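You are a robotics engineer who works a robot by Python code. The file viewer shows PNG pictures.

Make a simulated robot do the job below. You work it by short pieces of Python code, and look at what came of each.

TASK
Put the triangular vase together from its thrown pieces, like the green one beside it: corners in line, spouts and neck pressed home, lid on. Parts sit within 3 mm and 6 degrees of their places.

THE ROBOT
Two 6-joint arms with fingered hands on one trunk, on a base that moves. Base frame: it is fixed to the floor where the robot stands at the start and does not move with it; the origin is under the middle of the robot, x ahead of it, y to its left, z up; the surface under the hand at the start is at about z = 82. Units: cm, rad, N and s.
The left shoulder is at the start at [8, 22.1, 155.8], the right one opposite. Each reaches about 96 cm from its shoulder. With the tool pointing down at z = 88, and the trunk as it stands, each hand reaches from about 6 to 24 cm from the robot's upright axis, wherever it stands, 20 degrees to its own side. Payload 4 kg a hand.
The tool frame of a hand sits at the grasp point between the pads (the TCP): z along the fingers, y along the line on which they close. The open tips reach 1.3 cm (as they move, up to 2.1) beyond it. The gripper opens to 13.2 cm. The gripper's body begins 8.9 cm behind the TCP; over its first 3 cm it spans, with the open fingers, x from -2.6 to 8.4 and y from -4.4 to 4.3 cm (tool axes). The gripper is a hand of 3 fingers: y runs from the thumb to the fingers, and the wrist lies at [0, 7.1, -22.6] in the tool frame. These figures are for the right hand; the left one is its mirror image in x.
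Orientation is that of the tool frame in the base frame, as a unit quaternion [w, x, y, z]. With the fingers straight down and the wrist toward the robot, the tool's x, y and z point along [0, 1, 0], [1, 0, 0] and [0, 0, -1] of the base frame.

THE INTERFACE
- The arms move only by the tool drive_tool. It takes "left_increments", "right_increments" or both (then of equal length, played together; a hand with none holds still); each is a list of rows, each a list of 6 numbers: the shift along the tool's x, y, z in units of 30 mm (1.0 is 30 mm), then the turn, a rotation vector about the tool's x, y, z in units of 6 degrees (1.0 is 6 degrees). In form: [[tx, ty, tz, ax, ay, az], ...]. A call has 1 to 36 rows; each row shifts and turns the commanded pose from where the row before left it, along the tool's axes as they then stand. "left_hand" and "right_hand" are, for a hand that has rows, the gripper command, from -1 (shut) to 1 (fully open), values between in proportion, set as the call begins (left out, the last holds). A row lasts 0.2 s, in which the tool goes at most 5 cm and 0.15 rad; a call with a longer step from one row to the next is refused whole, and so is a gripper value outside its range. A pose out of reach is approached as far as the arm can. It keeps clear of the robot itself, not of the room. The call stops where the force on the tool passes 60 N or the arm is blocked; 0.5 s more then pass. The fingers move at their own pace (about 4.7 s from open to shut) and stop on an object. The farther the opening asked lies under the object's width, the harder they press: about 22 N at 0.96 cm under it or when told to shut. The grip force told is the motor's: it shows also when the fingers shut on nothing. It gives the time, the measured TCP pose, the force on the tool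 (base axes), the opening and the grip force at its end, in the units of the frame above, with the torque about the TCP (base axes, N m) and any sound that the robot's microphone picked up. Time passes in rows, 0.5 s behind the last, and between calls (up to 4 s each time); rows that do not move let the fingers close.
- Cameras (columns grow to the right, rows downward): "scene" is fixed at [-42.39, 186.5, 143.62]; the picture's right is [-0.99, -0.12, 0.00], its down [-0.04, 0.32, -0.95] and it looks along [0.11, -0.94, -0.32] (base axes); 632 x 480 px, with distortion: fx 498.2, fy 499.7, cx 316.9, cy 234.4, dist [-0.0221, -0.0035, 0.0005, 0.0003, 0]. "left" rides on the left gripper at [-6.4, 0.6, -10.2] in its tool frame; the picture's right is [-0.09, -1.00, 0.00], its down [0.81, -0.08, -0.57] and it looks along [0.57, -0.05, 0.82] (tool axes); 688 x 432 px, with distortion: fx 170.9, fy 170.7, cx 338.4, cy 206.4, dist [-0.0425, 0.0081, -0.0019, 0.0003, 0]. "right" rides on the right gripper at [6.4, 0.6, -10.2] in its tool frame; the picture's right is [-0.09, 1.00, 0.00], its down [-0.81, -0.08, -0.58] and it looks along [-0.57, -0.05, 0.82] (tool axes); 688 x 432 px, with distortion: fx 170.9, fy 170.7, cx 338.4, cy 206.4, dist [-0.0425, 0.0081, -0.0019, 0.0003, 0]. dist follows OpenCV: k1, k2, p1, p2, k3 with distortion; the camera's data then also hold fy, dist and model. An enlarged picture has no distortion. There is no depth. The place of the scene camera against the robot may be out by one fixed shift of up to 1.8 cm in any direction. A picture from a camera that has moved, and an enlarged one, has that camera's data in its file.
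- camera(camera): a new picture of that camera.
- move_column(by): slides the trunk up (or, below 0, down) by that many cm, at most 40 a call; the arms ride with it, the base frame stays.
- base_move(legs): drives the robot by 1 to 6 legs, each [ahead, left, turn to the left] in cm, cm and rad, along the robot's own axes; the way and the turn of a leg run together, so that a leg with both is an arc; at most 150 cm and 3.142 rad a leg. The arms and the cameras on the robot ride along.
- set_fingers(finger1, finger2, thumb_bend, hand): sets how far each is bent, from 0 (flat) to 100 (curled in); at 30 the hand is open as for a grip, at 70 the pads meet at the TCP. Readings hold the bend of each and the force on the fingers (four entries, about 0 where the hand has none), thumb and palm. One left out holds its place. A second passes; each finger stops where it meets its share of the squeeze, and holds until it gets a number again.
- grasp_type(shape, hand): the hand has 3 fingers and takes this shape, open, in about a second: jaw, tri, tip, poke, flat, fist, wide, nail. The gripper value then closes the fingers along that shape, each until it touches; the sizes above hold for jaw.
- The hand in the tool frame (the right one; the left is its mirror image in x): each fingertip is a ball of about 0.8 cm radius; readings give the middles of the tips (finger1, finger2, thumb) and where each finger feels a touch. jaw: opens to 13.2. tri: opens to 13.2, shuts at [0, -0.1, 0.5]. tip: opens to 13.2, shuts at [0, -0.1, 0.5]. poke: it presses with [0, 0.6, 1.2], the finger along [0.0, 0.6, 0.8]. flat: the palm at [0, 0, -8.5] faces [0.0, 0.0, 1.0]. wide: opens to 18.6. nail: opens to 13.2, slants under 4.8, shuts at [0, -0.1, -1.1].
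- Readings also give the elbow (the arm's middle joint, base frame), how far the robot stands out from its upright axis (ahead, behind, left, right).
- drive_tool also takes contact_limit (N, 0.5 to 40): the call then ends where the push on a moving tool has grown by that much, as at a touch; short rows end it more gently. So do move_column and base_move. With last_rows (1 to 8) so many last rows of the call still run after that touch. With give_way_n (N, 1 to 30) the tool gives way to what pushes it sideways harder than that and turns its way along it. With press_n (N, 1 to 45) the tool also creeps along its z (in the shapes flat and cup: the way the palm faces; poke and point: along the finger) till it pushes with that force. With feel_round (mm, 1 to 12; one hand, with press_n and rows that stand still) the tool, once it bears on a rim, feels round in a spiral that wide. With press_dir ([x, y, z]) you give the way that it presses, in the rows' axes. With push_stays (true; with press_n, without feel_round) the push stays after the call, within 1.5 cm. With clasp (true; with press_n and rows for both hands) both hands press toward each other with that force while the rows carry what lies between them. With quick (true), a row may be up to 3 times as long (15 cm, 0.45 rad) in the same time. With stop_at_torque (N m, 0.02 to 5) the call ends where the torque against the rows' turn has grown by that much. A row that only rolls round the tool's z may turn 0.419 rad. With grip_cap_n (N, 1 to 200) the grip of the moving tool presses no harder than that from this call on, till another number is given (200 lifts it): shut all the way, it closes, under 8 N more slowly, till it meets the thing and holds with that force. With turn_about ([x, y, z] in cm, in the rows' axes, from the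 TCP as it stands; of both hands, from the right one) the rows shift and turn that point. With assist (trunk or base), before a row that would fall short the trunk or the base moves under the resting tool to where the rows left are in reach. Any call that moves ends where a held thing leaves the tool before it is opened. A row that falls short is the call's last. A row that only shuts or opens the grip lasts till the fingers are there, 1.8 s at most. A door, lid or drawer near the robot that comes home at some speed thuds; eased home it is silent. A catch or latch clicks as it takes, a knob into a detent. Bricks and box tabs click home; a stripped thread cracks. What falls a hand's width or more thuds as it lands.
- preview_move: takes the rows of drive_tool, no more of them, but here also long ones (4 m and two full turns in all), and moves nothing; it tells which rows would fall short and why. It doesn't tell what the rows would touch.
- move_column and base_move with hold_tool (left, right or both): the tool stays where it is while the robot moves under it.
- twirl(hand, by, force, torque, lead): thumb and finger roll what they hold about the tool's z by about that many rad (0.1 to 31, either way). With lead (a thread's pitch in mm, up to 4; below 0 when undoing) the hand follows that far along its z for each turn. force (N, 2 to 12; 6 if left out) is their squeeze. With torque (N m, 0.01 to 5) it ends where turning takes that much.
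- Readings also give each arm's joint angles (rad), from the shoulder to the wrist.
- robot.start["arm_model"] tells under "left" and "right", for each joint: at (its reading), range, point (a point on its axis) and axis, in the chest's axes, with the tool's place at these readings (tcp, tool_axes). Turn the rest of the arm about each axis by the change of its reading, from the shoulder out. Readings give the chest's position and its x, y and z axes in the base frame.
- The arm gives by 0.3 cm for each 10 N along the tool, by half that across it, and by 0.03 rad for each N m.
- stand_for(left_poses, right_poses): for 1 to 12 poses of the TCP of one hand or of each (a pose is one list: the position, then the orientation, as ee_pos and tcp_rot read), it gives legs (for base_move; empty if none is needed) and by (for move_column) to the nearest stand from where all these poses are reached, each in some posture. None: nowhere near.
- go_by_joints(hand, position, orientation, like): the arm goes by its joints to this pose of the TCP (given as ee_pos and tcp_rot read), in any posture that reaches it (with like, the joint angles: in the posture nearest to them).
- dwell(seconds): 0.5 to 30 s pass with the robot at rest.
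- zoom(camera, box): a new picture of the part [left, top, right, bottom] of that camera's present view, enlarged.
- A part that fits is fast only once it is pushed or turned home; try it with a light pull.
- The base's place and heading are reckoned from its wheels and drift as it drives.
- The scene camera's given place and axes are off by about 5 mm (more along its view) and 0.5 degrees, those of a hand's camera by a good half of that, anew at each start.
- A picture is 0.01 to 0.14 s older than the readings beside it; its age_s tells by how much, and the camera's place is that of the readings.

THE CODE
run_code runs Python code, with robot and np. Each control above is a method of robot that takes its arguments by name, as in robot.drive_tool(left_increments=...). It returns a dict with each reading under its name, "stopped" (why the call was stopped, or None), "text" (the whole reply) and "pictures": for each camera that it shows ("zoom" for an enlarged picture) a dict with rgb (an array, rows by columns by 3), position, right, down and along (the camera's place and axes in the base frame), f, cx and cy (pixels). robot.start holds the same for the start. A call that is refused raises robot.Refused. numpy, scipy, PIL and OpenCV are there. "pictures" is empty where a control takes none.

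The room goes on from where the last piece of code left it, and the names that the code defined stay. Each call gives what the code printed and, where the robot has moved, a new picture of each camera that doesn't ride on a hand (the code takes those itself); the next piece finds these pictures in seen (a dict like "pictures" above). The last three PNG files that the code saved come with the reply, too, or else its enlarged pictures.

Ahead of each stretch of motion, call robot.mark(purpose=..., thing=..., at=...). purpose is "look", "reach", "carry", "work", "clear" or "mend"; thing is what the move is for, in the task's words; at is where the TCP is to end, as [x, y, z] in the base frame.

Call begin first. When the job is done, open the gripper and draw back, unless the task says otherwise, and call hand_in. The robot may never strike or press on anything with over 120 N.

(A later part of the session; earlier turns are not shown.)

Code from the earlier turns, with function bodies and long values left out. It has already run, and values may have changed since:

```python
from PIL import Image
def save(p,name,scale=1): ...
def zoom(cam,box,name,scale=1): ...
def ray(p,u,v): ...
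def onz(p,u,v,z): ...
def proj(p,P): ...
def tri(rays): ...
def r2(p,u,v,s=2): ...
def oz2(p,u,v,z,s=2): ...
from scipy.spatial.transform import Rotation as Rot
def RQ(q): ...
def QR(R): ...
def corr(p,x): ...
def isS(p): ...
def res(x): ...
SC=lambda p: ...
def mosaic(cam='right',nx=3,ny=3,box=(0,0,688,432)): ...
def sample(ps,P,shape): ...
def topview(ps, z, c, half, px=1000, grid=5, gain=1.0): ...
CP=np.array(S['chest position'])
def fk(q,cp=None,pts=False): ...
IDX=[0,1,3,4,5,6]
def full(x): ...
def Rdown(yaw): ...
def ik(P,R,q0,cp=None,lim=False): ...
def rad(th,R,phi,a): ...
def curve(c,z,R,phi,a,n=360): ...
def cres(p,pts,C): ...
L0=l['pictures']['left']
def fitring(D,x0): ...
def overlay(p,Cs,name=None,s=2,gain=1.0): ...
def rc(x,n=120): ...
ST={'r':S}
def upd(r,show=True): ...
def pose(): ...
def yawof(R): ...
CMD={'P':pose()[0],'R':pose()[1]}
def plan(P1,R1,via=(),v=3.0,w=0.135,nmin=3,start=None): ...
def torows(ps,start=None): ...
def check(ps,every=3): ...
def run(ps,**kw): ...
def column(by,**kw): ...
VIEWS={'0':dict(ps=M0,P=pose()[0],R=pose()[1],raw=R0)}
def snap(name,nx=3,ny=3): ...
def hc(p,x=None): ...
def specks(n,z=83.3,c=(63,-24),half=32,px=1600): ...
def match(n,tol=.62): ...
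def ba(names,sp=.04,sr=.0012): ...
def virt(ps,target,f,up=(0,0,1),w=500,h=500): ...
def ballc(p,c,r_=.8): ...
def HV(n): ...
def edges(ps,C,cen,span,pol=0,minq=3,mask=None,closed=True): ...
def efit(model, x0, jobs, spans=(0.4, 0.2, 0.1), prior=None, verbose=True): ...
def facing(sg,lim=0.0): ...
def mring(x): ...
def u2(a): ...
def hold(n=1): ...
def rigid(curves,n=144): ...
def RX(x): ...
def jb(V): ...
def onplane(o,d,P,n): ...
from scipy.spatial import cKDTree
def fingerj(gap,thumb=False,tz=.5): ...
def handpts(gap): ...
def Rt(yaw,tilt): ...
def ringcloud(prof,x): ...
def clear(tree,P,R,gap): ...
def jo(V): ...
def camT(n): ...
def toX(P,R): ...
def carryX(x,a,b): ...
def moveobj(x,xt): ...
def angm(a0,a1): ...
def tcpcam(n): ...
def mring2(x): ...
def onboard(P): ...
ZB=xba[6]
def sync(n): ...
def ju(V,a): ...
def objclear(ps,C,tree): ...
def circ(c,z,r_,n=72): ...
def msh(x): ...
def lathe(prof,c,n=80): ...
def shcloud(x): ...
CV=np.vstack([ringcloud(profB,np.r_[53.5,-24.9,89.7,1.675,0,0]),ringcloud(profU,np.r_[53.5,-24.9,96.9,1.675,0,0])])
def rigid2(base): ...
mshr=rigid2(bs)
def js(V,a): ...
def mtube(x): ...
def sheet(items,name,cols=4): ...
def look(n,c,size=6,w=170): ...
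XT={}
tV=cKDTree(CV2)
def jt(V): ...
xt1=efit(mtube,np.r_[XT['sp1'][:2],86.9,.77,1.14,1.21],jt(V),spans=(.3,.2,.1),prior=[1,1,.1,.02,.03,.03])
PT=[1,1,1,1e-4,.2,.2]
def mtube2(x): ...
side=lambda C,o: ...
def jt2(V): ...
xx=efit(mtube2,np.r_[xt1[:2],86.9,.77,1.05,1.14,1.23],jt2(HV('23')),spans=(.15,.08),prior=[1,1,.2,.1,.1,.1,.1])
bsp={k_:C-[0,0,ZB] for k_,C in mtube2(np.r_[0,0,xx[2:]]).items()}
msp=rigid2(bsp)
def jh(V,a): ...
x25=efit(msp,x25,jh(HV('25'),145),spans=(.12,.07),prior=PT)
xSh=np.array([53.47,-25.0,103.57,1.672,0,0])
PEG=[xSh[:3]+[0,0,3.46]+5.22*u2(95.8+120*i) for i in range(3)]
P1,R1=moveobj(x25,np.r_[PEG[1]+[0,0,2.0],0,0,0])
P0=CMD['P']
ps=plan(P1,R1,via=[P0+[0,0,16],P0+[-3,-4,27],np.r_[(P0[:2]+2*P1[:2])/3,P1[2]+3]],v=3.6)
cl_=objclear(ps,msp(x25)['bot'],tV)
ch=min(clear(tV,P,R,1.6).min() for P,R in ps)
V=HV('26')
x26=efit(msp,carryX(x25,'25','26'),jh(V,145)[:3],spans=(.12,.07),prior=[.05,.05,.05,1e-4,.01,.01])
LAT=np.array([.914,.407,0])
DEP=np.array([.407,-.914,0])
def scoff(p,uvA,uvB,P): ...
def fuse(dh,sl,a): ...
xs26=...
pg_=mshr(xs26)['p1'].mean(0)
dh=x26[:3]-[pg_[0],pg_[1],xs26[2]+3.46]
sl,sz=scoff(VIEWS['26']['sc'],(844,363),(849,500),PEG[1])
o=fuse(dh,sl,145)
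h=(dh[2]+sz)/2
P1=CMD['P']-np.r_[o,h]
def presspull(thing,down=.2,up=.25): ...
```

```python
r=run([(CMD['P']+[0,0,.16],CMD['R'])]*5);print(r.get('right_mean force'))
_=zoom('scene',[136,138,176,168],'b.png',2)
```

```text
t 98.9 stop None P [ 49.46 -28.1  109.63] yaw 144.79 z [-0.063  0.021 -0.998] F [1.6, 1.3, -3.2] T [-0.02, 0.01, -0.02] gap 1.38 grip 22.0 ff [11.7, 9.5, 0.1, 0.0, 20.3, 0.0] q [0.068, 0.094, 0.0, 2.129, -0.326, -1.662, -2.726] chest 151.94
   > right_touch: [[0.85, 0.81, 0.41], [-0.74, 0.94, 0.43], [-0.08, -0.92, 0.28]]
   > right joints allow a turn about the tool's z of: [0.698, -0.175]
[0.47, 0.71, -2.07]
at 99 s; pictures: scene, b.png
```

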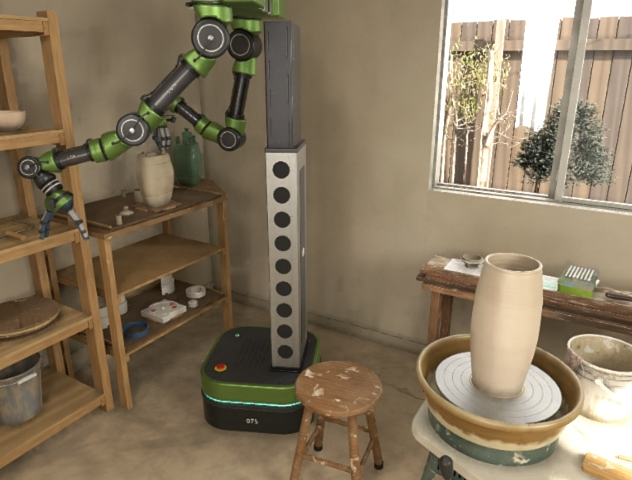

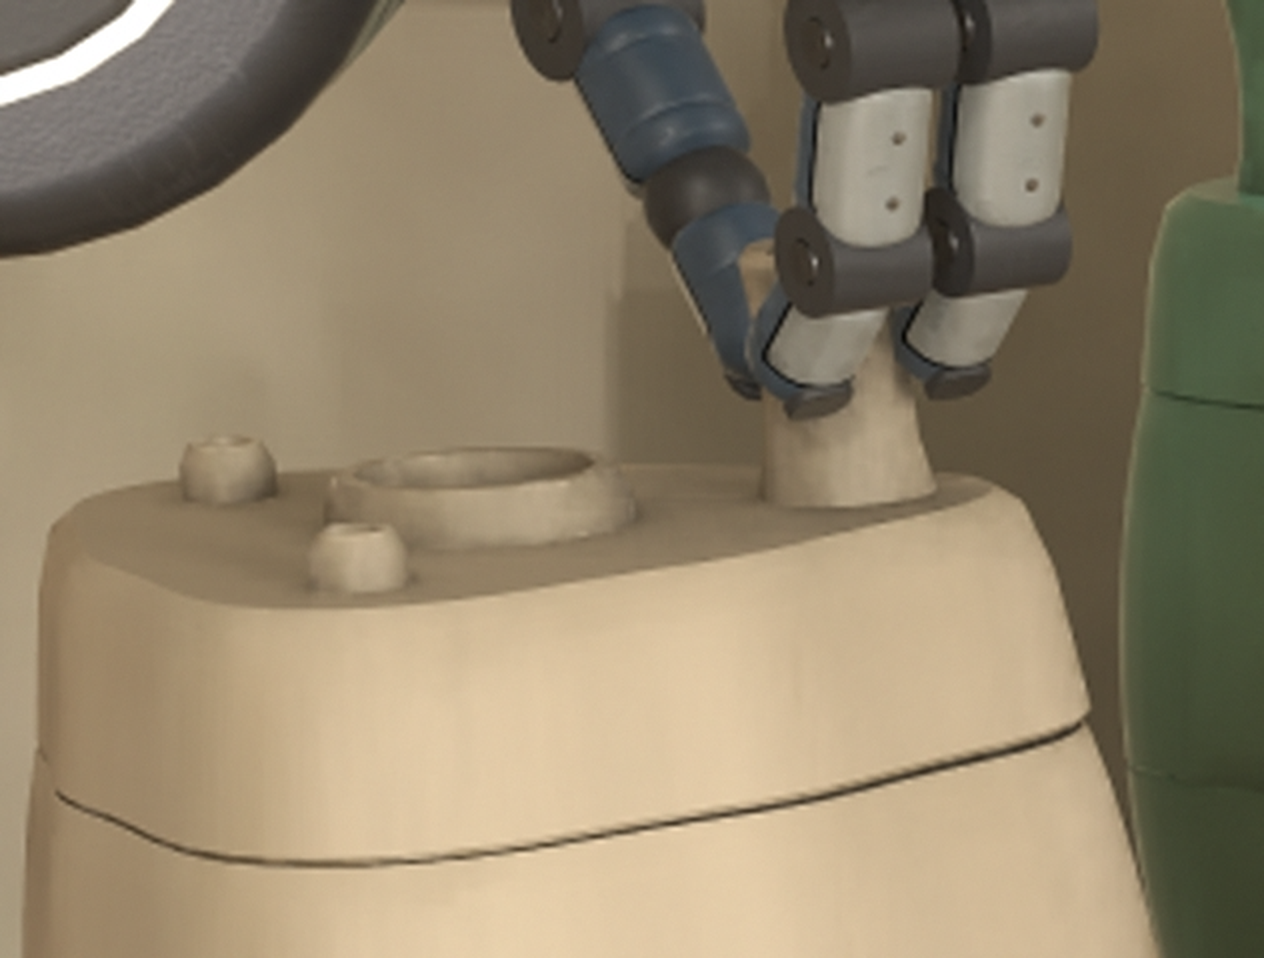

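```python
gv=lambda g:-1+2*g/18.6
robot.mark(purpose='clear',thing='first spout',at=(CMD['P']+[0,0,4]).tolist())
run([(CMD['P']-[0,0,.22],CMD['R'])]*3,right_hand=gv(4.2))
profS=[(1.25,0),(1.04,2),(1.18,3.35),(.77,3.5)]
CV2=np.vstack([CV,shcloud(xSh),lathe(profS,PEG[1],30)]);tV=cKDTree(CV2)
RS=Rt(145,-3.8);G=np.r_[XT['sp2'][:2],ZB+2.5]-.2*u2(145);A=G+[0,0,4.5];P0=CMD['P']
ps=plan(A,RS,via=[P0+[0,0,6],P0+[0,0,7],np.r_[(P0[:2]+2*A[:2])/3,115],np.r_[A[:2],103]],v=3.8)
cl_=[round(float(clear(tV,P,R,4.2).min()),1) for P,R in ps];print(cl_);check(ps,30);assert min(cl_)>.6 and ST['r']['right_finger_gap']>3.6
robot.mark(purpose='reach',thing='second spout',at=G.tolist())
run(ps);snap('27');V=HV('27')
xt2=efit(msp,np.r_[XT['sp2'][:2],ZB,0,0,0],[(V,'in',1),(V,'out',-1,side),(V,'bot',-1,facing(1,0))],spans=(.3,.15,.08),prior=[1,1,.1,1e-4,.004,.004])
_=overlay(look('27',np.r_[xt2[:2],87],10,400),list(msp(xt2).values()),'a.png',gain=1.2);_=zoom('scene',[136,138,176,168],'b.png',1.5)
```

```text
t 100.2 stop None P [ 49.6  -28.13 109.52] yaw 144.79 z [-0.063  0.021 -0.998] F [0.2, -1.2, -0.1] T [0.0, -0.01, -0.01] gap 4.18 grip 0.1 ff [0.0, 0.0, 0.1, 0.1, 0.1, 0.0] q [0.07, 0.094, 0.0, 2.124, -0.325, -1.658, -2.726] chest 151.83
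   > right joints allow a turn about the tool's z of: [0.698, -0.175]
[0.9, 1.4, 2.9, 4.8, 4.5, 4.3, 5.0, 7.0, 9.5, 11.6, 13.6, 15.1, 16.1, 16.6, 16.7, 16.8]
0 [ 49.6 -28.2 110.2] 145 [ 0.06  0.12  2.11 -0.33 -1.68 -2.73] 0.0 OK
15 [57.2  3.2 90.3] 145 [-0.57  0.43  1.07 -0.6  -1.29 -1.85] 0.0 OK
t 104.6 stop None P [57.29  3.4  90.25] yaw 144.82 z [-0.054  0.035 -0.998] F [0.9, -0.5, 0.2] T [-0.01, -0.01, 0.04] gap 4.15 grip 0.1 ff [0.0, 0.0, 0.0, 0.0, 0.0, 0.0] q [-0.571, 0.424, 0.0, 1.086, -0.607, -1.295, -1.852] chest 151.94
   > right joints allow a turn about the tool's z of: [1.222, -0.873]
x [57.068  3.323 83.446  0.    -0.     0.   ]
   [('in', 39, 0.003), ('out', 7, 0.006), ('bot', 21, 0.004)]
at 105 s; pictures: scene, a.png, b.png
```

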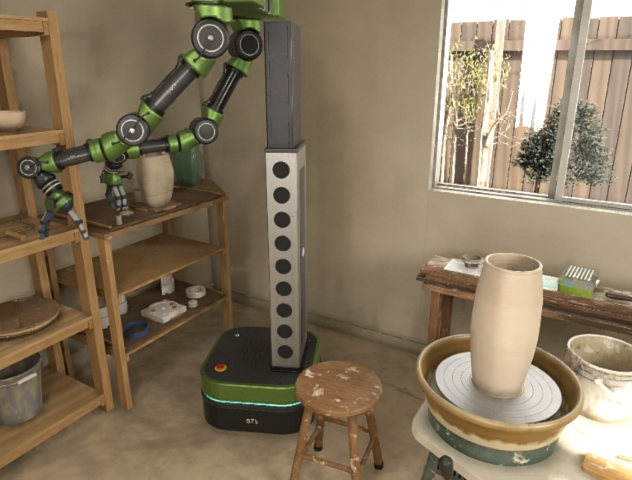

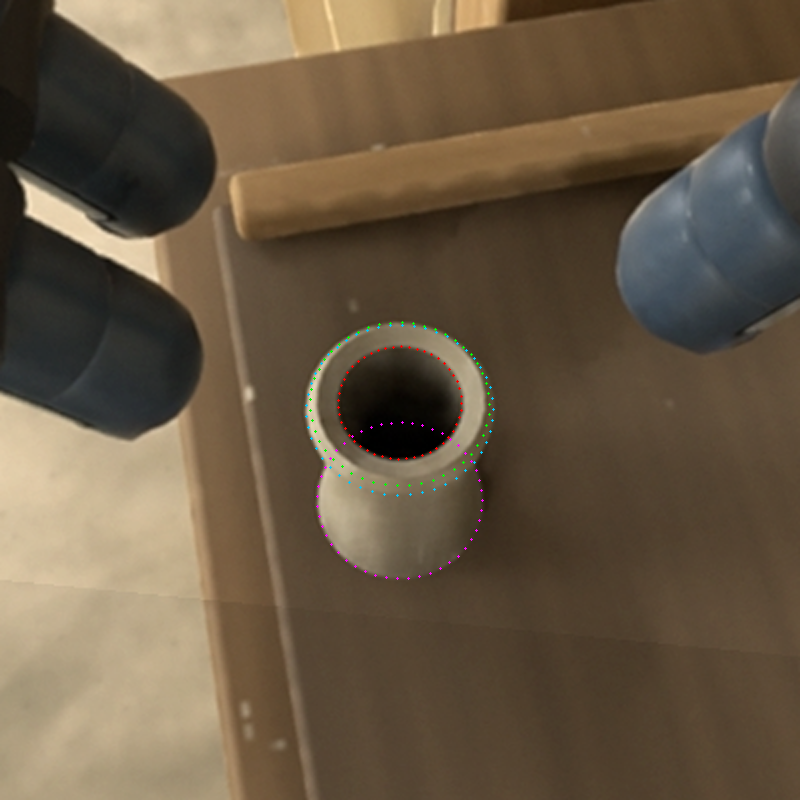

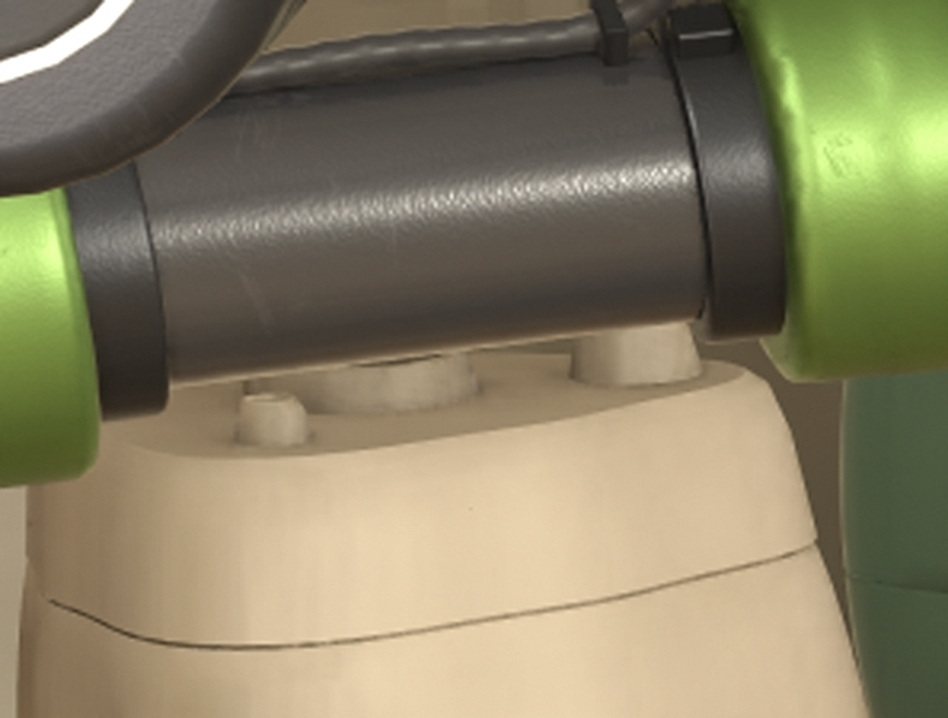

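```python
sync('27');G=xt2[:3]+[0,0,2.4]-.17*u2(145)
robot.mark(purpose='reach',thing='second spout',at=G.tolist())
run(plan(G,RS,via=[G+[0,0,3.5]],v=1.6))
r=run(hold(1),right_hand=-1);snap('28')
x28=efit(msp,xt2,jh(HV('28'),145),spans=(.35,.2,.1,.07),prior=PT)
_=overlay(look('28',x28[:3]+[0,0,2],7,340),list(msp(x28).values()),'a.png',gain=1.2)
assert 1.1<r['right_finger_gap']<1.8 and np.linalg.norm(x28[4:])<.12 and np.linalg.norm(x28[:3]-xt2[:3])<.5
P1,R1=moveobj(x28,np.r_[PEG[0]+[.1,0,2.0],0,0,0]);P0=CMD['P']
ps=plan(P1,R1,via=[P0+[0,0,17],P0+[-1,-6,29],np.r_[(P0[:2]+3*P1[:2])/4,P1[2]+2]],v=3.6)
cl_=objclear(ps,msp(x28)['bot'],tV);ch=min(clear(tV,P,R,1.6).min() for P,R in ps);print(cl_.round(1),ch);check(ps,30)
assert cl_.min()>1.1 and ch>1.5
robot.mark(purpose='carry',thing='second spout',at=(P1-[0,0,2]).tolist())
run(ps);snap('29');V=HV('29')
x29=efit(msp,carryX(x28,'28','29'),jh(V,145)[:3],spans=(.15,.07),prior=[.08,.08,.08,1e-4,.02,.02]);print(carryX(x28,'28','29'))
_=overlay(look('29',PEG[0]+[1,-2,1],15,560),list(msp(x29).values())+list(mshr(xSh).values()),'c.png')
VIEWS['29']['sc']=zoom('scene',[136,138,176,168],'b.png',2)
```

```text
sync [0.118 0.14  0.007]
t 106.2 stop None P [57.23  3.21 85.86] yaw 144.82 z [-0.054  0.035 -0.998] F [0.6, -1.0, 0.5] T [-0.03, 0.04, 0.01] gap 4.15 grip 0.1 ff [0.1, 0.0, 0.0, 0.1, 0.1, 0.0] q [-0.569, 0.459, 0.0, 0.899, -0.639, -1.169, -1.758] chest 151.94
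   > right joints allow a turn about the tool's z of: [0.698, -0.873]
t 108.2 stop None P [57.24  3.21 85.84] yaw 144.82 z [-0.054  0.035 -0.998] F [-0.2, -0.1, 0.1] T [0.02, 0.06, -0.02] gap 1.47 grip 21.7 ff [12.2, 9.7, 0.0, 0.0, 20.5, 0.1] q [-0.569, 0.459, 0.0, 0.897, -0.639, -1.168, -1.758] chest 151.94
   > right_touch: [[0.82, 0.96, 0.41], [-0.74, 1.3, 0.41], [-0.05, -0.56, 0.29]]
   > right joints allow a turn about the tool's z of: [0.698, -0.873]
x [56.898  3.263 83.468  0.    -0.031 -0.066]
   [('in', 45, 0.003), ('tout', 9, 0.006), ('out', 6, 0.013), ('bot', 14, 0.003)]
[20.1 19.6 18.8 17.8 16.7 15.7 14.5 13.1 11.3  8.7  6.   3.6  1.9  1.4  1.4] 2.5170973355360613
0 [57.2  3.2 86.4] 145 [-0.57  0.47  0.89 -0.63 -1.17 -1.77] 0.0 OK
14 [ 53.5 -19.9 111.4] 145 [-0.11  0.27  1.96 -0.37 -1.78 -2.59] 0.0 OK
t 111.7 stop None P [ 53.43 -20.06 111.31] yaw 144.91 z [-0.111  0.071 -0.991] F [0.8, 0.2, 0.4] T [0.0, 0.01, 0.0] gap 1.36 grip 22.0 ff [11.6, 9.1, 0.0, 0.0, 19.4, 0.0] q [-0.106, 0.248, 0.0, 1.993, -0.374, -1.78, -2.592] chest 151.92
   > right_touch: [[0.83, 0.99, 0.46], [-0.65, 1.25, 0.5], [-0.11, -0.64, 0.37]]
   > right joints allow a turn about the tool's z of: [0.524, -0.524]
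x [ 53.063 -19.724 109.068   0.001   0.007   0.012]
   [('in', 48, 0.002), ('tout', 10, 0.005), ('out', 6, 0.005)]
[ 53.037 -19.674 109.099   0.001   0.003  -0.007]
at 112 s; pictures: scene, a.png, c.png, b.png
```

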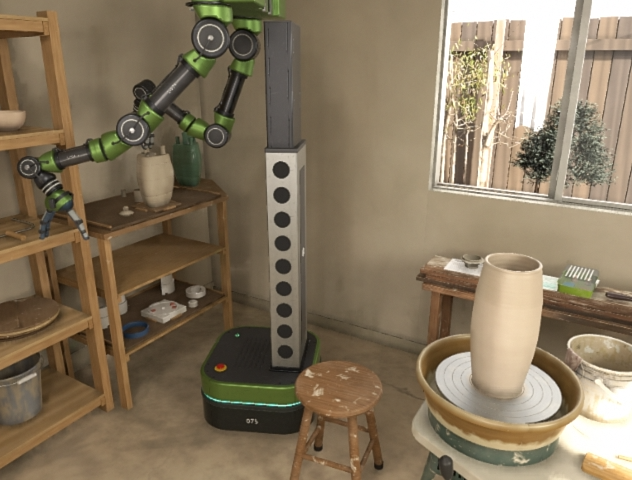

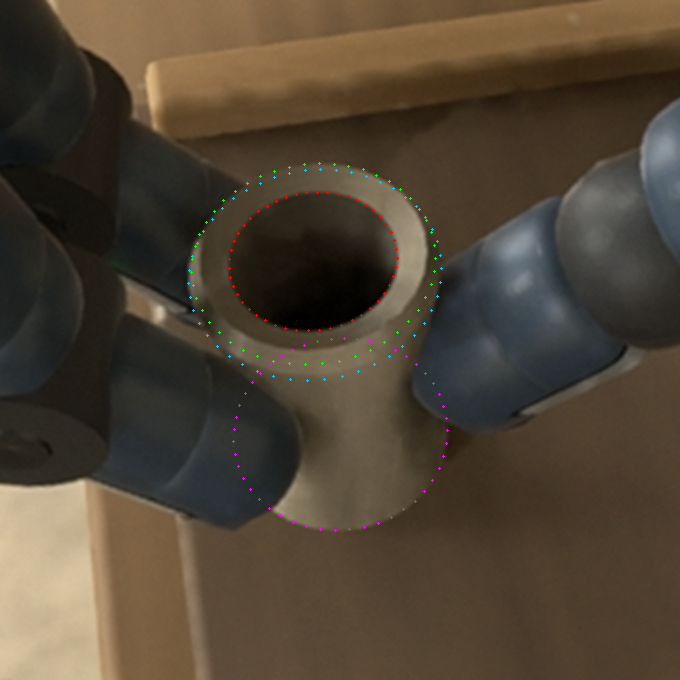

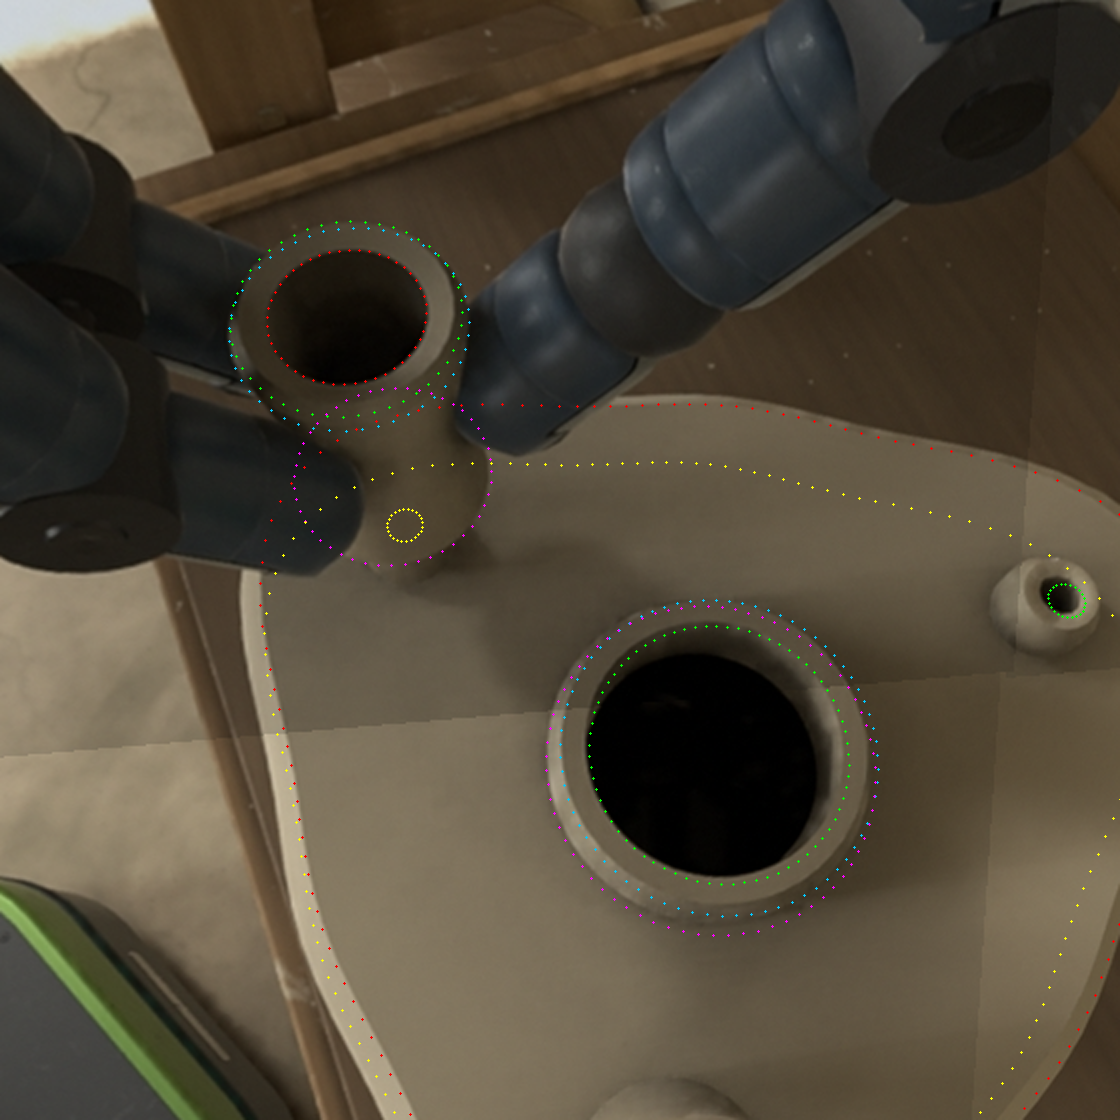

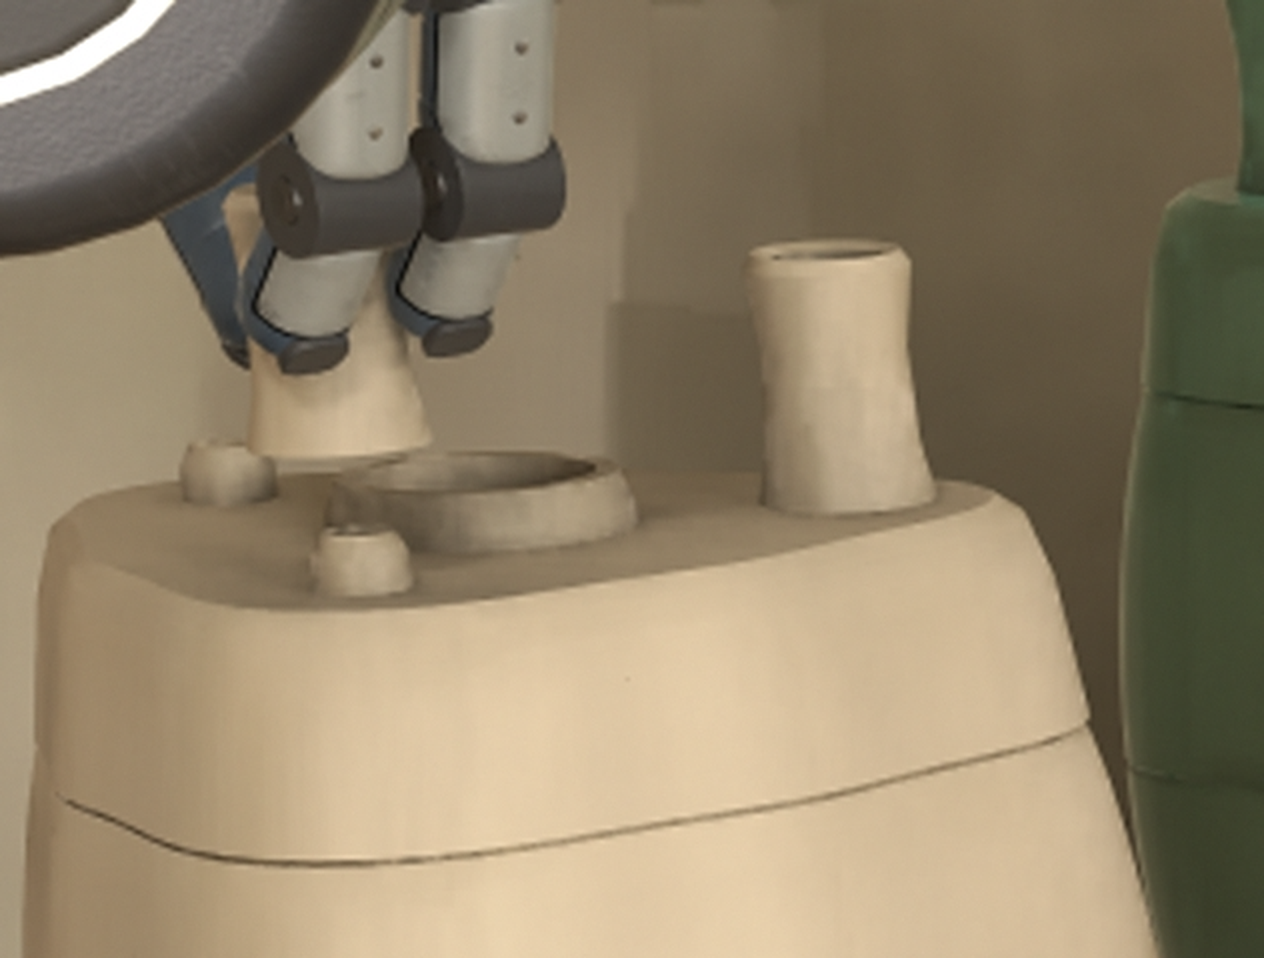

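```python
xs29=efit(mshr,xSh,[(V,'top',1,angm(115,200)),(V,'top',-1,angm(0,60)),(V,'cin',1,angm(120,280)),(V,'p2',1)],prior=[.5,.5,.1,.01,.003,.003],spans=(.25,.15,.1))
pg_=mshr(xs29)['p0'].mean(0);dh=x29[:3]-[pg_[0],pg_[1],xs29[2]+3.46]
sl,sz=scoff(VIEWS['29']['sc'],(340,445),(363,587),PEG[0]);o=fuse(dh,sl,145);print(dh,dh@LAT,sl,sz,o)
assert np.linalg.norm(o)<.3
def seat(thing,o,h,extra=.22,up=.58):
    P1=CMD['P']-np.r_[o,h];R=CMD['R']
    robot.mark(purpose='work',thing=thing,at=P1.tolist())
    r=run(plan(P1-[0,0,extra],R,via=[P1+[0,0,h*.9]],v=.5)+[(P1-[0,0,extra],R)]*3,contact_limit=14);print('press',r.get('right_mean force'))
    if 'snap' in r['text'] and r['stopped'] is None:
        up=.38+.028*r['right_mean force'][2]
        r=run([(CMD['P']+[0,0,up/2],R)]+[(CMD['P']+[0,0,up],R)]*5);print('pull',r.get('right_mean force'))
    return r
r=seat('second spout',o,(dh[2]+sz)/2)
_=zoom('scene',[136,138,176,168],'b.png',2)
```

```text
x [ 53.576 -24.811 103.494   1.663   0.005  -0.004]
   [('top', 34, 0.01), ('top', 24, 0.011), ('cin', 7, 0.074), ('p2', 24, 0.023)]
[-0.015 -0.089  2.114] -0.04996318388807228 0.12046056566907569 2.007065673008654 [0.088 0.035]
t 114.0 stop None P [ 53.33 -19.94 109.13] yaw 144.90 z [-0.11   0.069 -0.992] F [-1.7, 1.3, 3.9] T [-0.01, -0.02, 0.01] gap 1.4 grip 22.0 ff [13.2, 10.1, 0.0, 0.0, 20.0, 0.0] q [-0.106, 0.218, 0.0, 1.963, -0.372, -1.726, -2.571] chest 151.88
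   > right_touch: [[0.82, 1.04, 0.48], [-0.73, 1.19, 0.38], [-0.06, -0.66, 0.43]]
   > right joints allow a turn about the tool's z of: [0.524, -0.524]
   > heard: snap
press [-0.99, -0.38, 4.17]
t 115.3 stop None P [ 53.26 -20.14 109.53] yaw 144.90 z [-0.11   0.069 -0.992] F [-0.9, 0.7, -1.5] T [0.05, -0.09, 0.01] gap 1.36 grip 22.8 ff [11.8, 9.3, 0.0, 0.0, 19.4, 0.0] q [-0.105, 0.218, 0.0, 1.974, -0.372, -1.735, -2.576] chest 151.86
   > right_touch: [[0.8, 0.91, 0.37], [-0.64, 1.2, 0.43], [-0.06, -0.68, 0.38]]
   > right joints allow a turn about the tool's z of: [0.524, -0.524]
pull [-0.29, 0.27, -1.71]
at 115 s; pictures: scene, b.png
```

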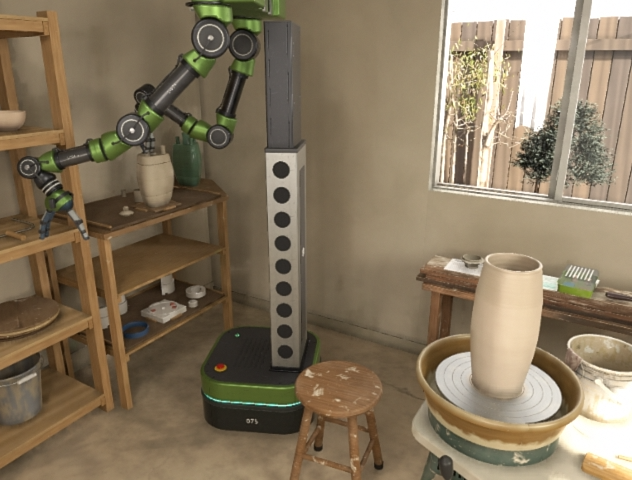

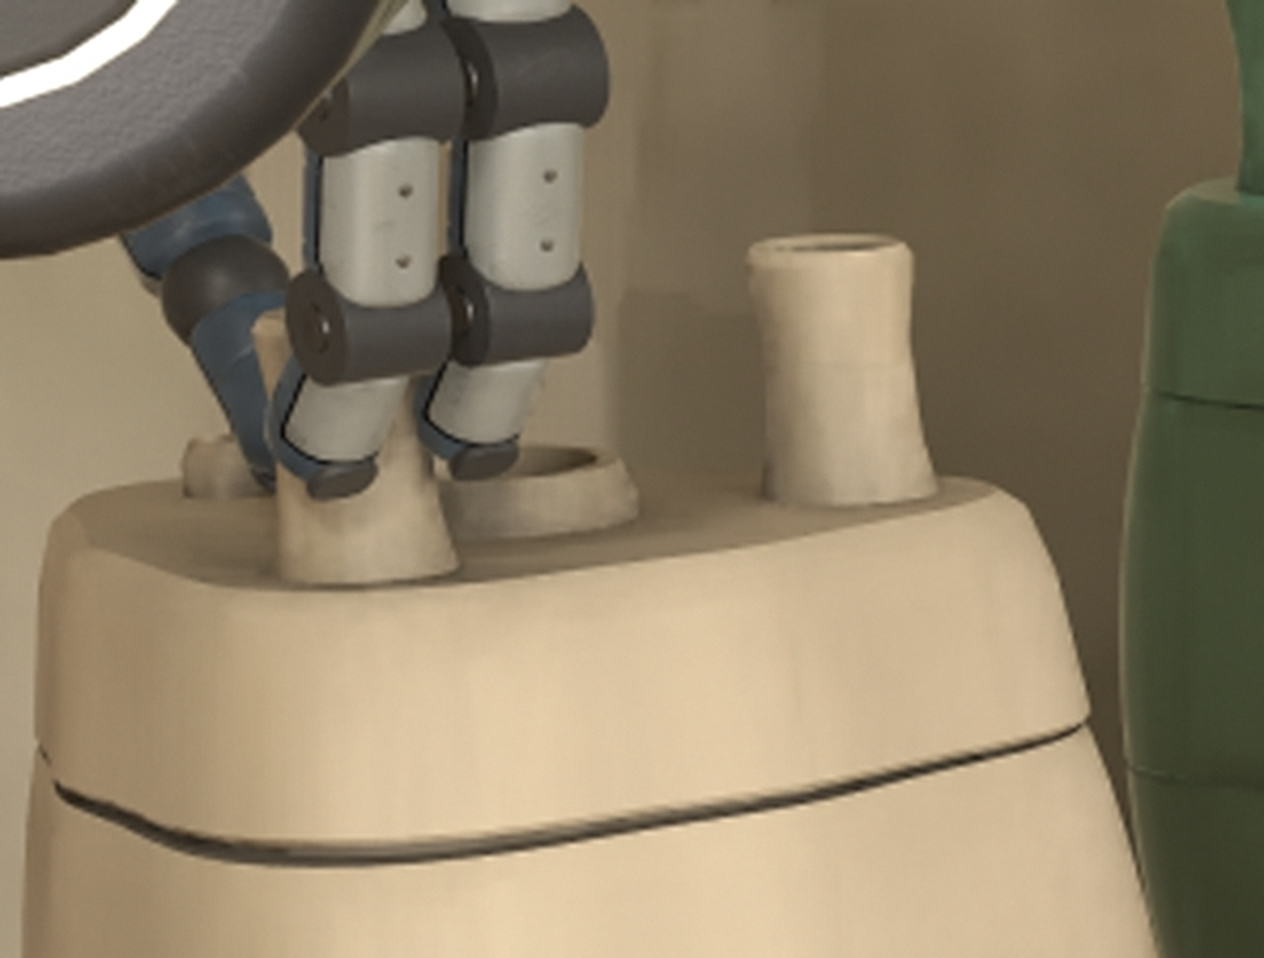

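```python
robot.mark(purpose='clear',thing='second spout',at=(CMD['P']+[0,0,4]).tolist())
run([(CMD['P']-[0,0,.36],CMD['R'])])
run(hold(1),right_hand=gv(4.2))
xSh=np.array([53.53,-24.95,103.53,1.672,0,0]);PEG=[xSh[:3]+[0,0,3.46]+5.22*u2(95.8+120*i) for i in range(3)]
CV2=np.vstack([CV,shcloud(xSh),lathe(profS,PEG[1],30),lathe(profS,PEG[0],30)]);tV=cKDTree(CV2)
def armclear(q,cp,tree=None):
    tree=tV if tree is None else tree
    P,R,J=fk(q,cp,True);a=J[5]-J[4];a/=np.linalg.norm(a)
    seg=lambda A_,B_,r_:tree.query(np.linspace(A_,B_,25))[0].min()-r_
    return np.round([seg(J[4]-a*9,J[4]+a*4,4.3),seg(J[4],J[5],3.7),tree.query(J[3])[0]-7.5,tree.query(J[5])[0]-5.7,seg(J[5],P+R@[0,0,-13],4.5),tree.query(P+R@[6.4,.6,-11.5])[0]-3.2],1)
for yw,tl in ((135,0),(145,0),(155,0),(160,0),(155,4),(155,-4),(60,0),(20,0)):
    for dz in (-14,-17,-20,-23,-32):
        q,e=ik(np.array([77.15,-40.8,85.85]),Rt(yw,tl),[.25,.7,0,.7,-.4,-.8,-2.5 if yw>100 else -.8],CP+[0,0,dz])
        if e<1: print(yw,tl,dz,q[IDX].round(2),round(e,2),armclear(q,CP+[0,0,dz]))
for dz in (1,-4):
    q,e=ik(np.array([65.2,-33.7,88]),Rt(140,0),[.25,.7,0,.7,-.4,-.8,-2.5],CP+[0,0,dz]);print('neck',dz,q[IDX].round(2),armclear(q,CP+[0,0,dz]))
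    for yw in (160,100,70,50,30):
        q,e=ik(np.array([65.2,-33.7,88]),Rt(yw,0),q,CP+[0,0,dz]);print('neck',yw,dz,q[IDX].round(2),round(e,2),armclear(q,CP+[0,0,dz]))
_=zoom('scene',[136,138,176,168],'b.png',1.5)
```

```text
t 115.9 stop None P [ 53.3  -20.12 109.21] yaw 144.84 z [-0.112  0.068 -0.991] F [0.0, 1.6, 0.3] T [-0.03, -0.04, -0.01] gap 1.39 grip 22.1 ff [12.2, 10.1, 0.0, 0.0, 19.2, 0.0] q [-0.106, 0.216, 0.0, 1.969, -0.372, -1.728, -2.571] chest 151.86
   > right_touch: [[0.83, 1.0, 0.4], [-0.73, 1.2, 0.36], [-0.14, -0.73, 0.35]]
   > right joints allow a turn about the tool's z of: [0.524, -0.524]
t 117.2 stop None P [ 53.28 -20.22 109.37] yaw 144.89 z [-0.114  0.067 -0.991] F [0.2, -0.2, 0.1] T [0.01, 0.04, 0.0] gap 4.31 grip 0.0 ff [0.0, 0.0, 0.1, 0.0, 0.0, 0.0] q [-0.103, 0.216, 0.0, 1.965, -0.37, -1.726, -2.573] chest 151.86
   > right joints allow a turn about the tool's z of: [0.524, -0.524]
135 0 -17 [ 0.21  1.03  0.21 -0.56 -0.71 -2.23] 0.17 [ 1.6  2.2  6.8  8.2  9.4 15.4]
135 0 -20 [ 0.21  0.92  0.54 -0.46 -0.9  -2.38] 0.0 [-2.5 -1.8  3.   8.4  9.6 15.6]
135 0 -23 [ 0.21  0.88  0.69 -0.43 -1.01 -2.44] 0.0 [-2.8 -2.2  2.1  8.4  9.6 15.6]
135 0 -32 [ 0.21  0.89  0.94 -0.38 -1.24 -2.55] 0.0 [-4.3 -3.6 -0.3  8.4  9.6 15.6]
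145 0 -14 [ 0.23  0.99  0.21 -0.46 -0.56 -2.45] 0.79 [ 2.4  3.   8.6  7.3  8.5 16.1]
145 0 -17 [ 0.23  0.95  0.39 -0.38 -0.71 -2.55] 0.0 [-0.1  0.5  5.3  8.3  9.5 16.7]
145 0 -20 [ 0.23  0.88  0.62 -0.32 -0.86 -2.63] 0.0 [-2.  -1.3  3.2  8.3  9.5 16.7]
145 0 -23 [ 0.23  0.85  0.75 -0.3  -0.96 -2.67] 0.0 [-2.8 -2.2  2.6  8.3  9.5 16.7]
145 0 -32 [ 0.23  0.87  0.98 -0.26 -1.2  -2.75] 0.0 [-4.1 -3.3  0.2  8.3  9.5 16.7]
155 0 -14 [ 0.25  0.99  0.21 -0.25 -0.51 -2.78] 0.56 [ 2.7  3.3  8.7  7.8  9.  17.3]
155 0 -17 [ 0.25  0.91  0.47 -0.19 -0.7  -2.85] 0.0 [-0.3  0.3  5.1  8.4  9.6 17.7]
155 0 -20 [ 0.25  0.85  0.66 -0.16 -0.83 -2.88] 0.0 [-1.1 -0.6  3.6  8.4  9.6 17.7]
155 0 -23 [ 0.25  0.83  0.79 -0.15 -0.94 -2.91] 0.0 [-2.3 -1.7  2.8  8.4  9.6 17.7]
155 0 -32 [ 0.25  0.86  1.   -0.13 -1.18 -2.94] 0.0 [-3.4 -2.6  0.5  8.4  9.6 17.7]
160 0 -14 [ 0.26  0.99  0.21 -0.13 -0.49 -2.96] 0.5 [ 2.9  3.5  8.8  8.1  9.3 17.9]
160 0 -17 [ 0.26  0.9   0.49 -0.09 -0.69 -3.  ] 0.0 [-0.1  0.5  5.1  8.6  9.8 18.3]
160 0 -20 [ 0.26  0.85  0.67 -0.08 -0.83 -3.02] 0.0 [-0.7 -0.2  3.7  8.6  9.8 18.3]
160 0 -23 [ 0.26  0.83  0.79 -0.07 -0.93 -3.03] 0.0 [-2.  -1.4  3.   8.6  9.8 18.3]
160 0 -32 [ 0.26  0.85  1.01 -0.06 -1.17 -3.04] 0.0 [-3.  -2.3  0.7  8.6  9.8 18.3]
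155 4 -14 [ 0.24  0.88  0.41 -0.26 -0.55 -2.78] 0.0 [ 0.3  0.9  6.9  6.9  8.1 17. ]
155 4 -17 [ 0.24  0.8   0.65 -0.21 -0.71 -2.84] 0.0 [-1.4 -0.8  5.1  6.9  8.1 17. ]
155 4 -20 [ 0.24  0.78  0.79 -0.18 -0.82 -2.87] 0.0 [-2.2 -1.6  4.5  6.9  8.1 17. ]
155 4 -23 [ 0.24  0.77  0.9  -0.17 -0.91 -2.9 ] 0.0 [-2.8 -2.2  3.7  6.9  8.1 17. ]
155 4 -32 [ 0.24  0.8   1.1  -0.15 -1.14 -2.94] 0.0 [-3.7 -3.1  1.5  6.9  8.1 17. ]
155 -4 -17 [ 0.25  1.04  0.21 -0.18 -0.63 -2.84] 0.46 [ 2.6  3.2  7.3  9.5 10.7 18.1]
155 -4 -20 [ 0.25  0.96  0.46 -0.15 -0.81 -2.89] 0.0 [-0.4  0.4  3.6 10.  11.2 18.5]
155 -4 -23 [ 0.25  0.92  0.64 -0.13 -0.94 -2.91] 0.0 [-1.1 -0.4  2.1 10.  11.2 18.5]
155 -4 -32 [ 0.25  0.92  0.9  -0.12 -1.2  -2.95] 0.0 [-3.  -1.9 -0.2 10.  11.2 18.5]
neck 1 [ 0.14  0.5   0.72 -0.57 -0.69 -2.23] [ 5.1 -0.3 17.1 -2.2 -2.   4.6]
neck 160 1 [ 0.18  0.46  0.78 -0.2  -0.57 -2.84] 0.0 [ 5.5 -0.6 17.7 -1.6 -1.3  6.3]
neck 100 1 [ 0.09  0.78  0.21 -0.85 -0.96 -1.33] 0.52 [ 6.9  1.1 17.8 -0.9 -0.9  0.3]
neck 70 1 [ 0.09  0.8   0.21 -0.71 -1.22 -0.98] 2.54 [ 7.5  2.5 18.1  0.5 -0.8 -3. ]
neck 50 1 [ 0.11  0.81  0.21 -0.57 -1.35 -0.75] 3.73 [ 8.   3.4 18.3  1.4 -0.8 -2.1]
neck 30 1 [ 0.13  0.82  0.21 -0.4  -1.45 -0.52] 4.66 [ 8.3  4.3 18.5  2.3 -1.  -0.9]
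neck -4 [ 0.14  0.43  1.   -0.47 -0.86 -2.38] [ 3.7 -2.2 15.9 -2.2 -2.   4.6]
neck 160 -4 [ 0.18  0.4   1.05 -0.16 -0.76 -2.9 ] 0.0 [ 4.5 -2.2 16.6 -1.6 -1.3  6.3]
neck 100 -4 [ 0.08  0.59  0.73 -0.73 -1.21 -1.6 ] 0.0 [ 1.9  0.3 13.3 -0.6 -0.4  0.3]
neck 70 -4 [ 0.09  0.86  0.21 -0.69 -1.34 -1.05] 0.41 [ 5.3  2.8 14.8  1.9  1.  -2.8]
neck 50 -4 [ 0.1   0.87  0.21 -0.56 -1.47 -0.81] 1.67 [ 5.7  3.6 15.   2.7  0.4 -2.5]
neck 30 -4 [ 0.13  0.88  0.21 -0.4  -1.58 -0.56] 2.65 [ 6.1  4.4 15.1  3.4 -0.2 -2. ]
at 117 s; pictures: scene, b.png
```

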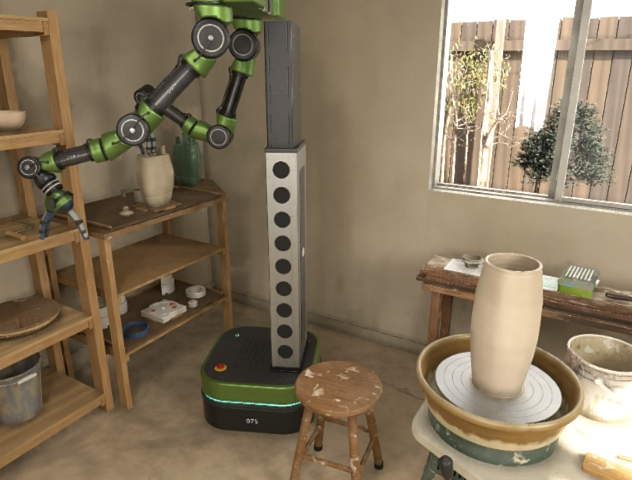

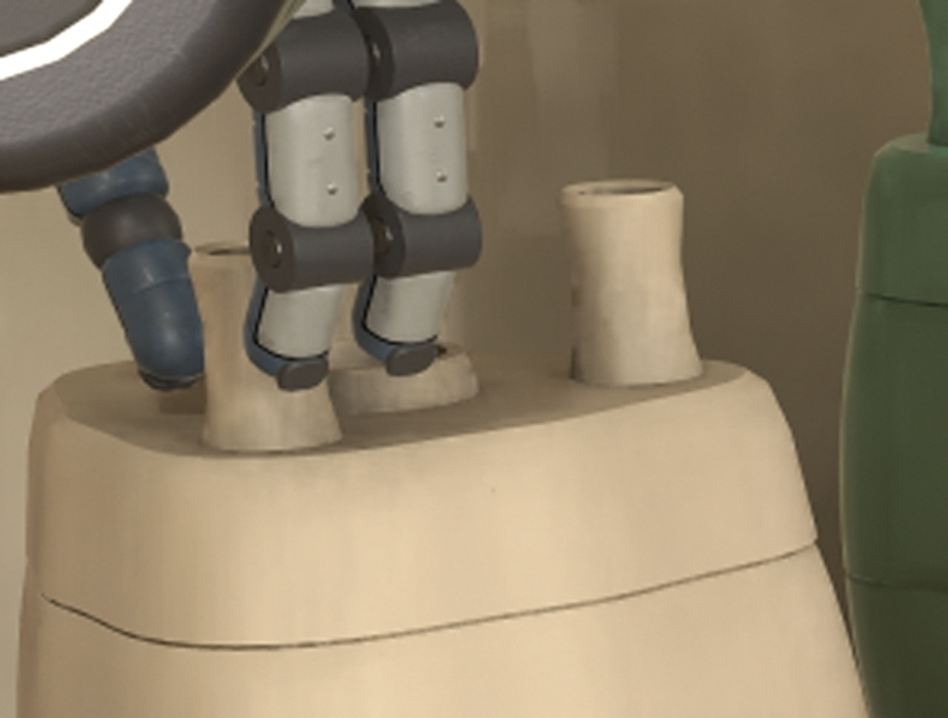

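```python
def Rl(yaw,tx,ty): return Rdown(yaw)@Rot.from_rotvec([0,-np.radians(ty),0]).as_matrix()@Rot.from_rotvec([np.radians(tx),0,0]).as_matrix()  # ty>0: wrist leans to the camera's side
print(Rl(145,0,15)@[0,0,-1])
for nm,P,dzs in (('sp3',[77.15,-40.8,85.85],(-11,-14,-17,-20)),('neck',[65.2,-33.7,87.9],(1,-4,-9))):
  out=[]
  for yw in (120,135,150,160):
    for tx in (-10,0,5):
      for ty in (10,15,20,25):
        for dz in dzs:
            q,e=ik(np.array(P),Rl(yw,tx,ty),[.3,.7,0,.7,0,-.7,-2.9],CP+[0,0,dz])
            if e<.02 and q[3]>.48 and q[6]>-2.97 and q[5]<-.3: out.append((armclear(q,CP+[0,0,dz]).min(),yw,tx,ty,dz,q[IDX].round(2),armclear(q,CP+[0,0,dz])))
  out.sort(key=lambda a:-a[0]);print(nm)
  for a in out[:14]: print(*a)
```

```text
[-0.148 -0.212  0.966]
sp3
3.4 135 -10 25 -20 [ 0.38  0.85  0.62  0.19 -0.83 -2.69] [ 3.4  4.   5.6 12.6 13.8 18.6]
3.0 135 -10 20 -20 [ 0.35  0.9   0.56  0.08 -0.84 -2.64] [ 3.   3.6  4.9 12.3 13.5 18.3]
2.9 150 5 20 -14 [ 0.35  0.76  0.6   0.22 -0.53 -2.96] [ 2.9  3.5  7.9  8.9 10.1 18. ]
2.6 135 0 25 -14 [ 0.34  0.75  0.62  0.03 -0.57 -2.56] [ 2.6  3.2  7.9  8.6  9.8 16.7]
2.5 150 5 25 -20 [ 0.37  0.69  0.89  0.29 -0.74 -2.94] [ 2.5  3.1  7.2  9.8 11.  18.4]
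2.4 120 -10 25 -17 [ 0.34  0.79  0.66 -0.06 -0.78 -2.29] [ 2.4  3.   6.5 10.  11.2 16. ]
2.1 135 5 25 -11 [ 0.32  0.73  0.54 -0.12 -0.4  -2.41] [ 2.1  2.7  9.2  6.6  7.8 15.8]
2.1 150 0 15 -17 [ 0.33  0.82  0.61  0.11 -0.7  -2.9 ] [ 2.1  2.7  6.  10.  11.2 18.4]
2.1 150 0 20 -20 [ 0.35  0.78  0.77  0.21 -0.8  -2.93] [ 2.1  2.7  5.9 10.8 12.  18.9]
2.0 120 -10 20 -17 [ 0.32  0.86  0.55 -0.15 -0.8  -2.25] [ 2.   2.6  5.8 10.2 11.4 15.9]
1.9 150 5 20 -17 [ 0.35  0.72  0.77  0.19 -0.66 -2.92] [ 1.9  2.5  7.4  8.9 10.1 18. ]
1.8 135 0 20 -14 [ 0.32  0.78  0.58 -0.1  -0.6  -2.48] [ 1.8  2.4  7.4  8.2  9.4 16.4]
1.8 150 5 15 -14 [ 0.32  0.77  0.6   0.06 -0.55 -2.87] [ 1.8  2.4  7.4  8.1  9.3 17.6]
1.7 135 0 25 -17 [ 0.34  0.7   0.79  0.03 -0.69 -2.55] [ 1.7  2.3  7.5  8.6  9.8 16.7]
neck
3.1 150 -10 15 1 [ 0.29  0.59  0.57  0.19 -0.59 -2.96] [ 6.2  3.4 17.   3.1  3.9  8.7]
2.8 135 -10 25 1 [ 0.33  0.47  0.73  0.21 -0.55 -2.71] [ 7.3  3.4 18.1  2.8  4.   8. ]
2.8 135 -10 25 -4 [ 0.33  0.39  1.01  0.16 -0.75 -2.65] [ 6.8  2.9 17.3  2.8  4.   8. ]
2.6 150 -10 20 -9 [ 0.33  0.44  1.11  0.24 -0.97 -2.93] [ 4.4  2.6 14.6  4.2  4.9  9.3]
2.3 135 -10 25 -9 [ 0.33  0.36  1.21  0.14 -0.91 -2.62] [ 5.9  2.3 16.6  2.8  4.   8. ]
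2.3 150 0 25 -9 [ 0.34  0.31  1.26  0.28 -0.8  -2.91] [ 7.2  2.3 18.   2.3  3.4  8.5]
2.2 135 -10 20 1 [ 0.3   0.49  0.72  0.05 -0.59 -2.59] [ 6.6  2.5 17.7  2.2  3.3  7.6]
2.1 150 -10 10 1 [ 0.25  0.61  0.55  0.02 -0.61 -2.84] [ 5.7  2.9 16.8  2.1  2.9  8.2]
1.8 150 -10 15 -4 [ 0.29  0.48  0.91  0.14 -0.82 -2.9 ] [ 4.2  1.8 15.1  3.1  3.9  8.7]
1.7 135 -10 20 -4 [ 0.3   0.41  1.    0.04 -0.8  -2.58] [ 5.6  1.7 16.6  2.2  3.3  7.6]
1.6 135 -10 15 1 [ 0.27  0.52  0.69 -0.09 -0.63 -2.49] [ 5.9  2.  17.2  1.6  2.5  7.2]
1.5 135 -10 20 -9 [ 0.3   0.38  1.2   0.03 -0.96 -2.57] [ 4.8  1.5 15.8  2.2  3.3  7.6]
1.2 150 -10 15 -9 [ 0.29  0.45  1.11  0.12 -0.99 -2.88] [ 3.6  1.2 14.2  3.1  3.9  8.7]
1.1 150 0 20 -4 [ 0.3   0.34  1.08  0.19 -0.67 -2.89] [ 7.3  1.8 18.3  1.1  2.2  8. ]
at 117 s; pictures: none, as the robot has not moved
```

```python
Pb,e=tri([ray(HV('15')[-1],935/2,279/2),ray(HV('26')[-1],850/2,257/2),ray(HV('17')[-1],971/2,134/2),ray(HV('23')[-1],971/2,88/2),ray(L0,933/2,70/2)]);print(Pb,e)
a_=topview(HV('15'),Pb[2]-4,(15,-10),55,640,grid=10,gain=1.2)[0];b_=topview(HV('26'),Pb[2]-4,(15,-10),55,640,grid=10,gain=1.2)[0]
c_=topview(HV('26'),0,(15,-20),75,640,grid=10,gain=1.1)[0];d_=topview(HV('20'),82,(50,-35),55,640,grid=10,gain=1.2)[0]
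Image.fromarray(np.vstack([np.hstack([a_,b_]),np.hstack([c_,d_])])).save('a.png')
Z7=zoom('scene',[80,230,400,470],'b.png',2)
```

```text
[14.934 13.695 25.134] [np.float64(0.233378821874482), np.float64(0.20456434011992822), np.float64(0.21320677401917676), np.float64(0.2520379499012549), np.float64(0.30426088992716144)]
at 117 s; pictures: a.png, b.png
```

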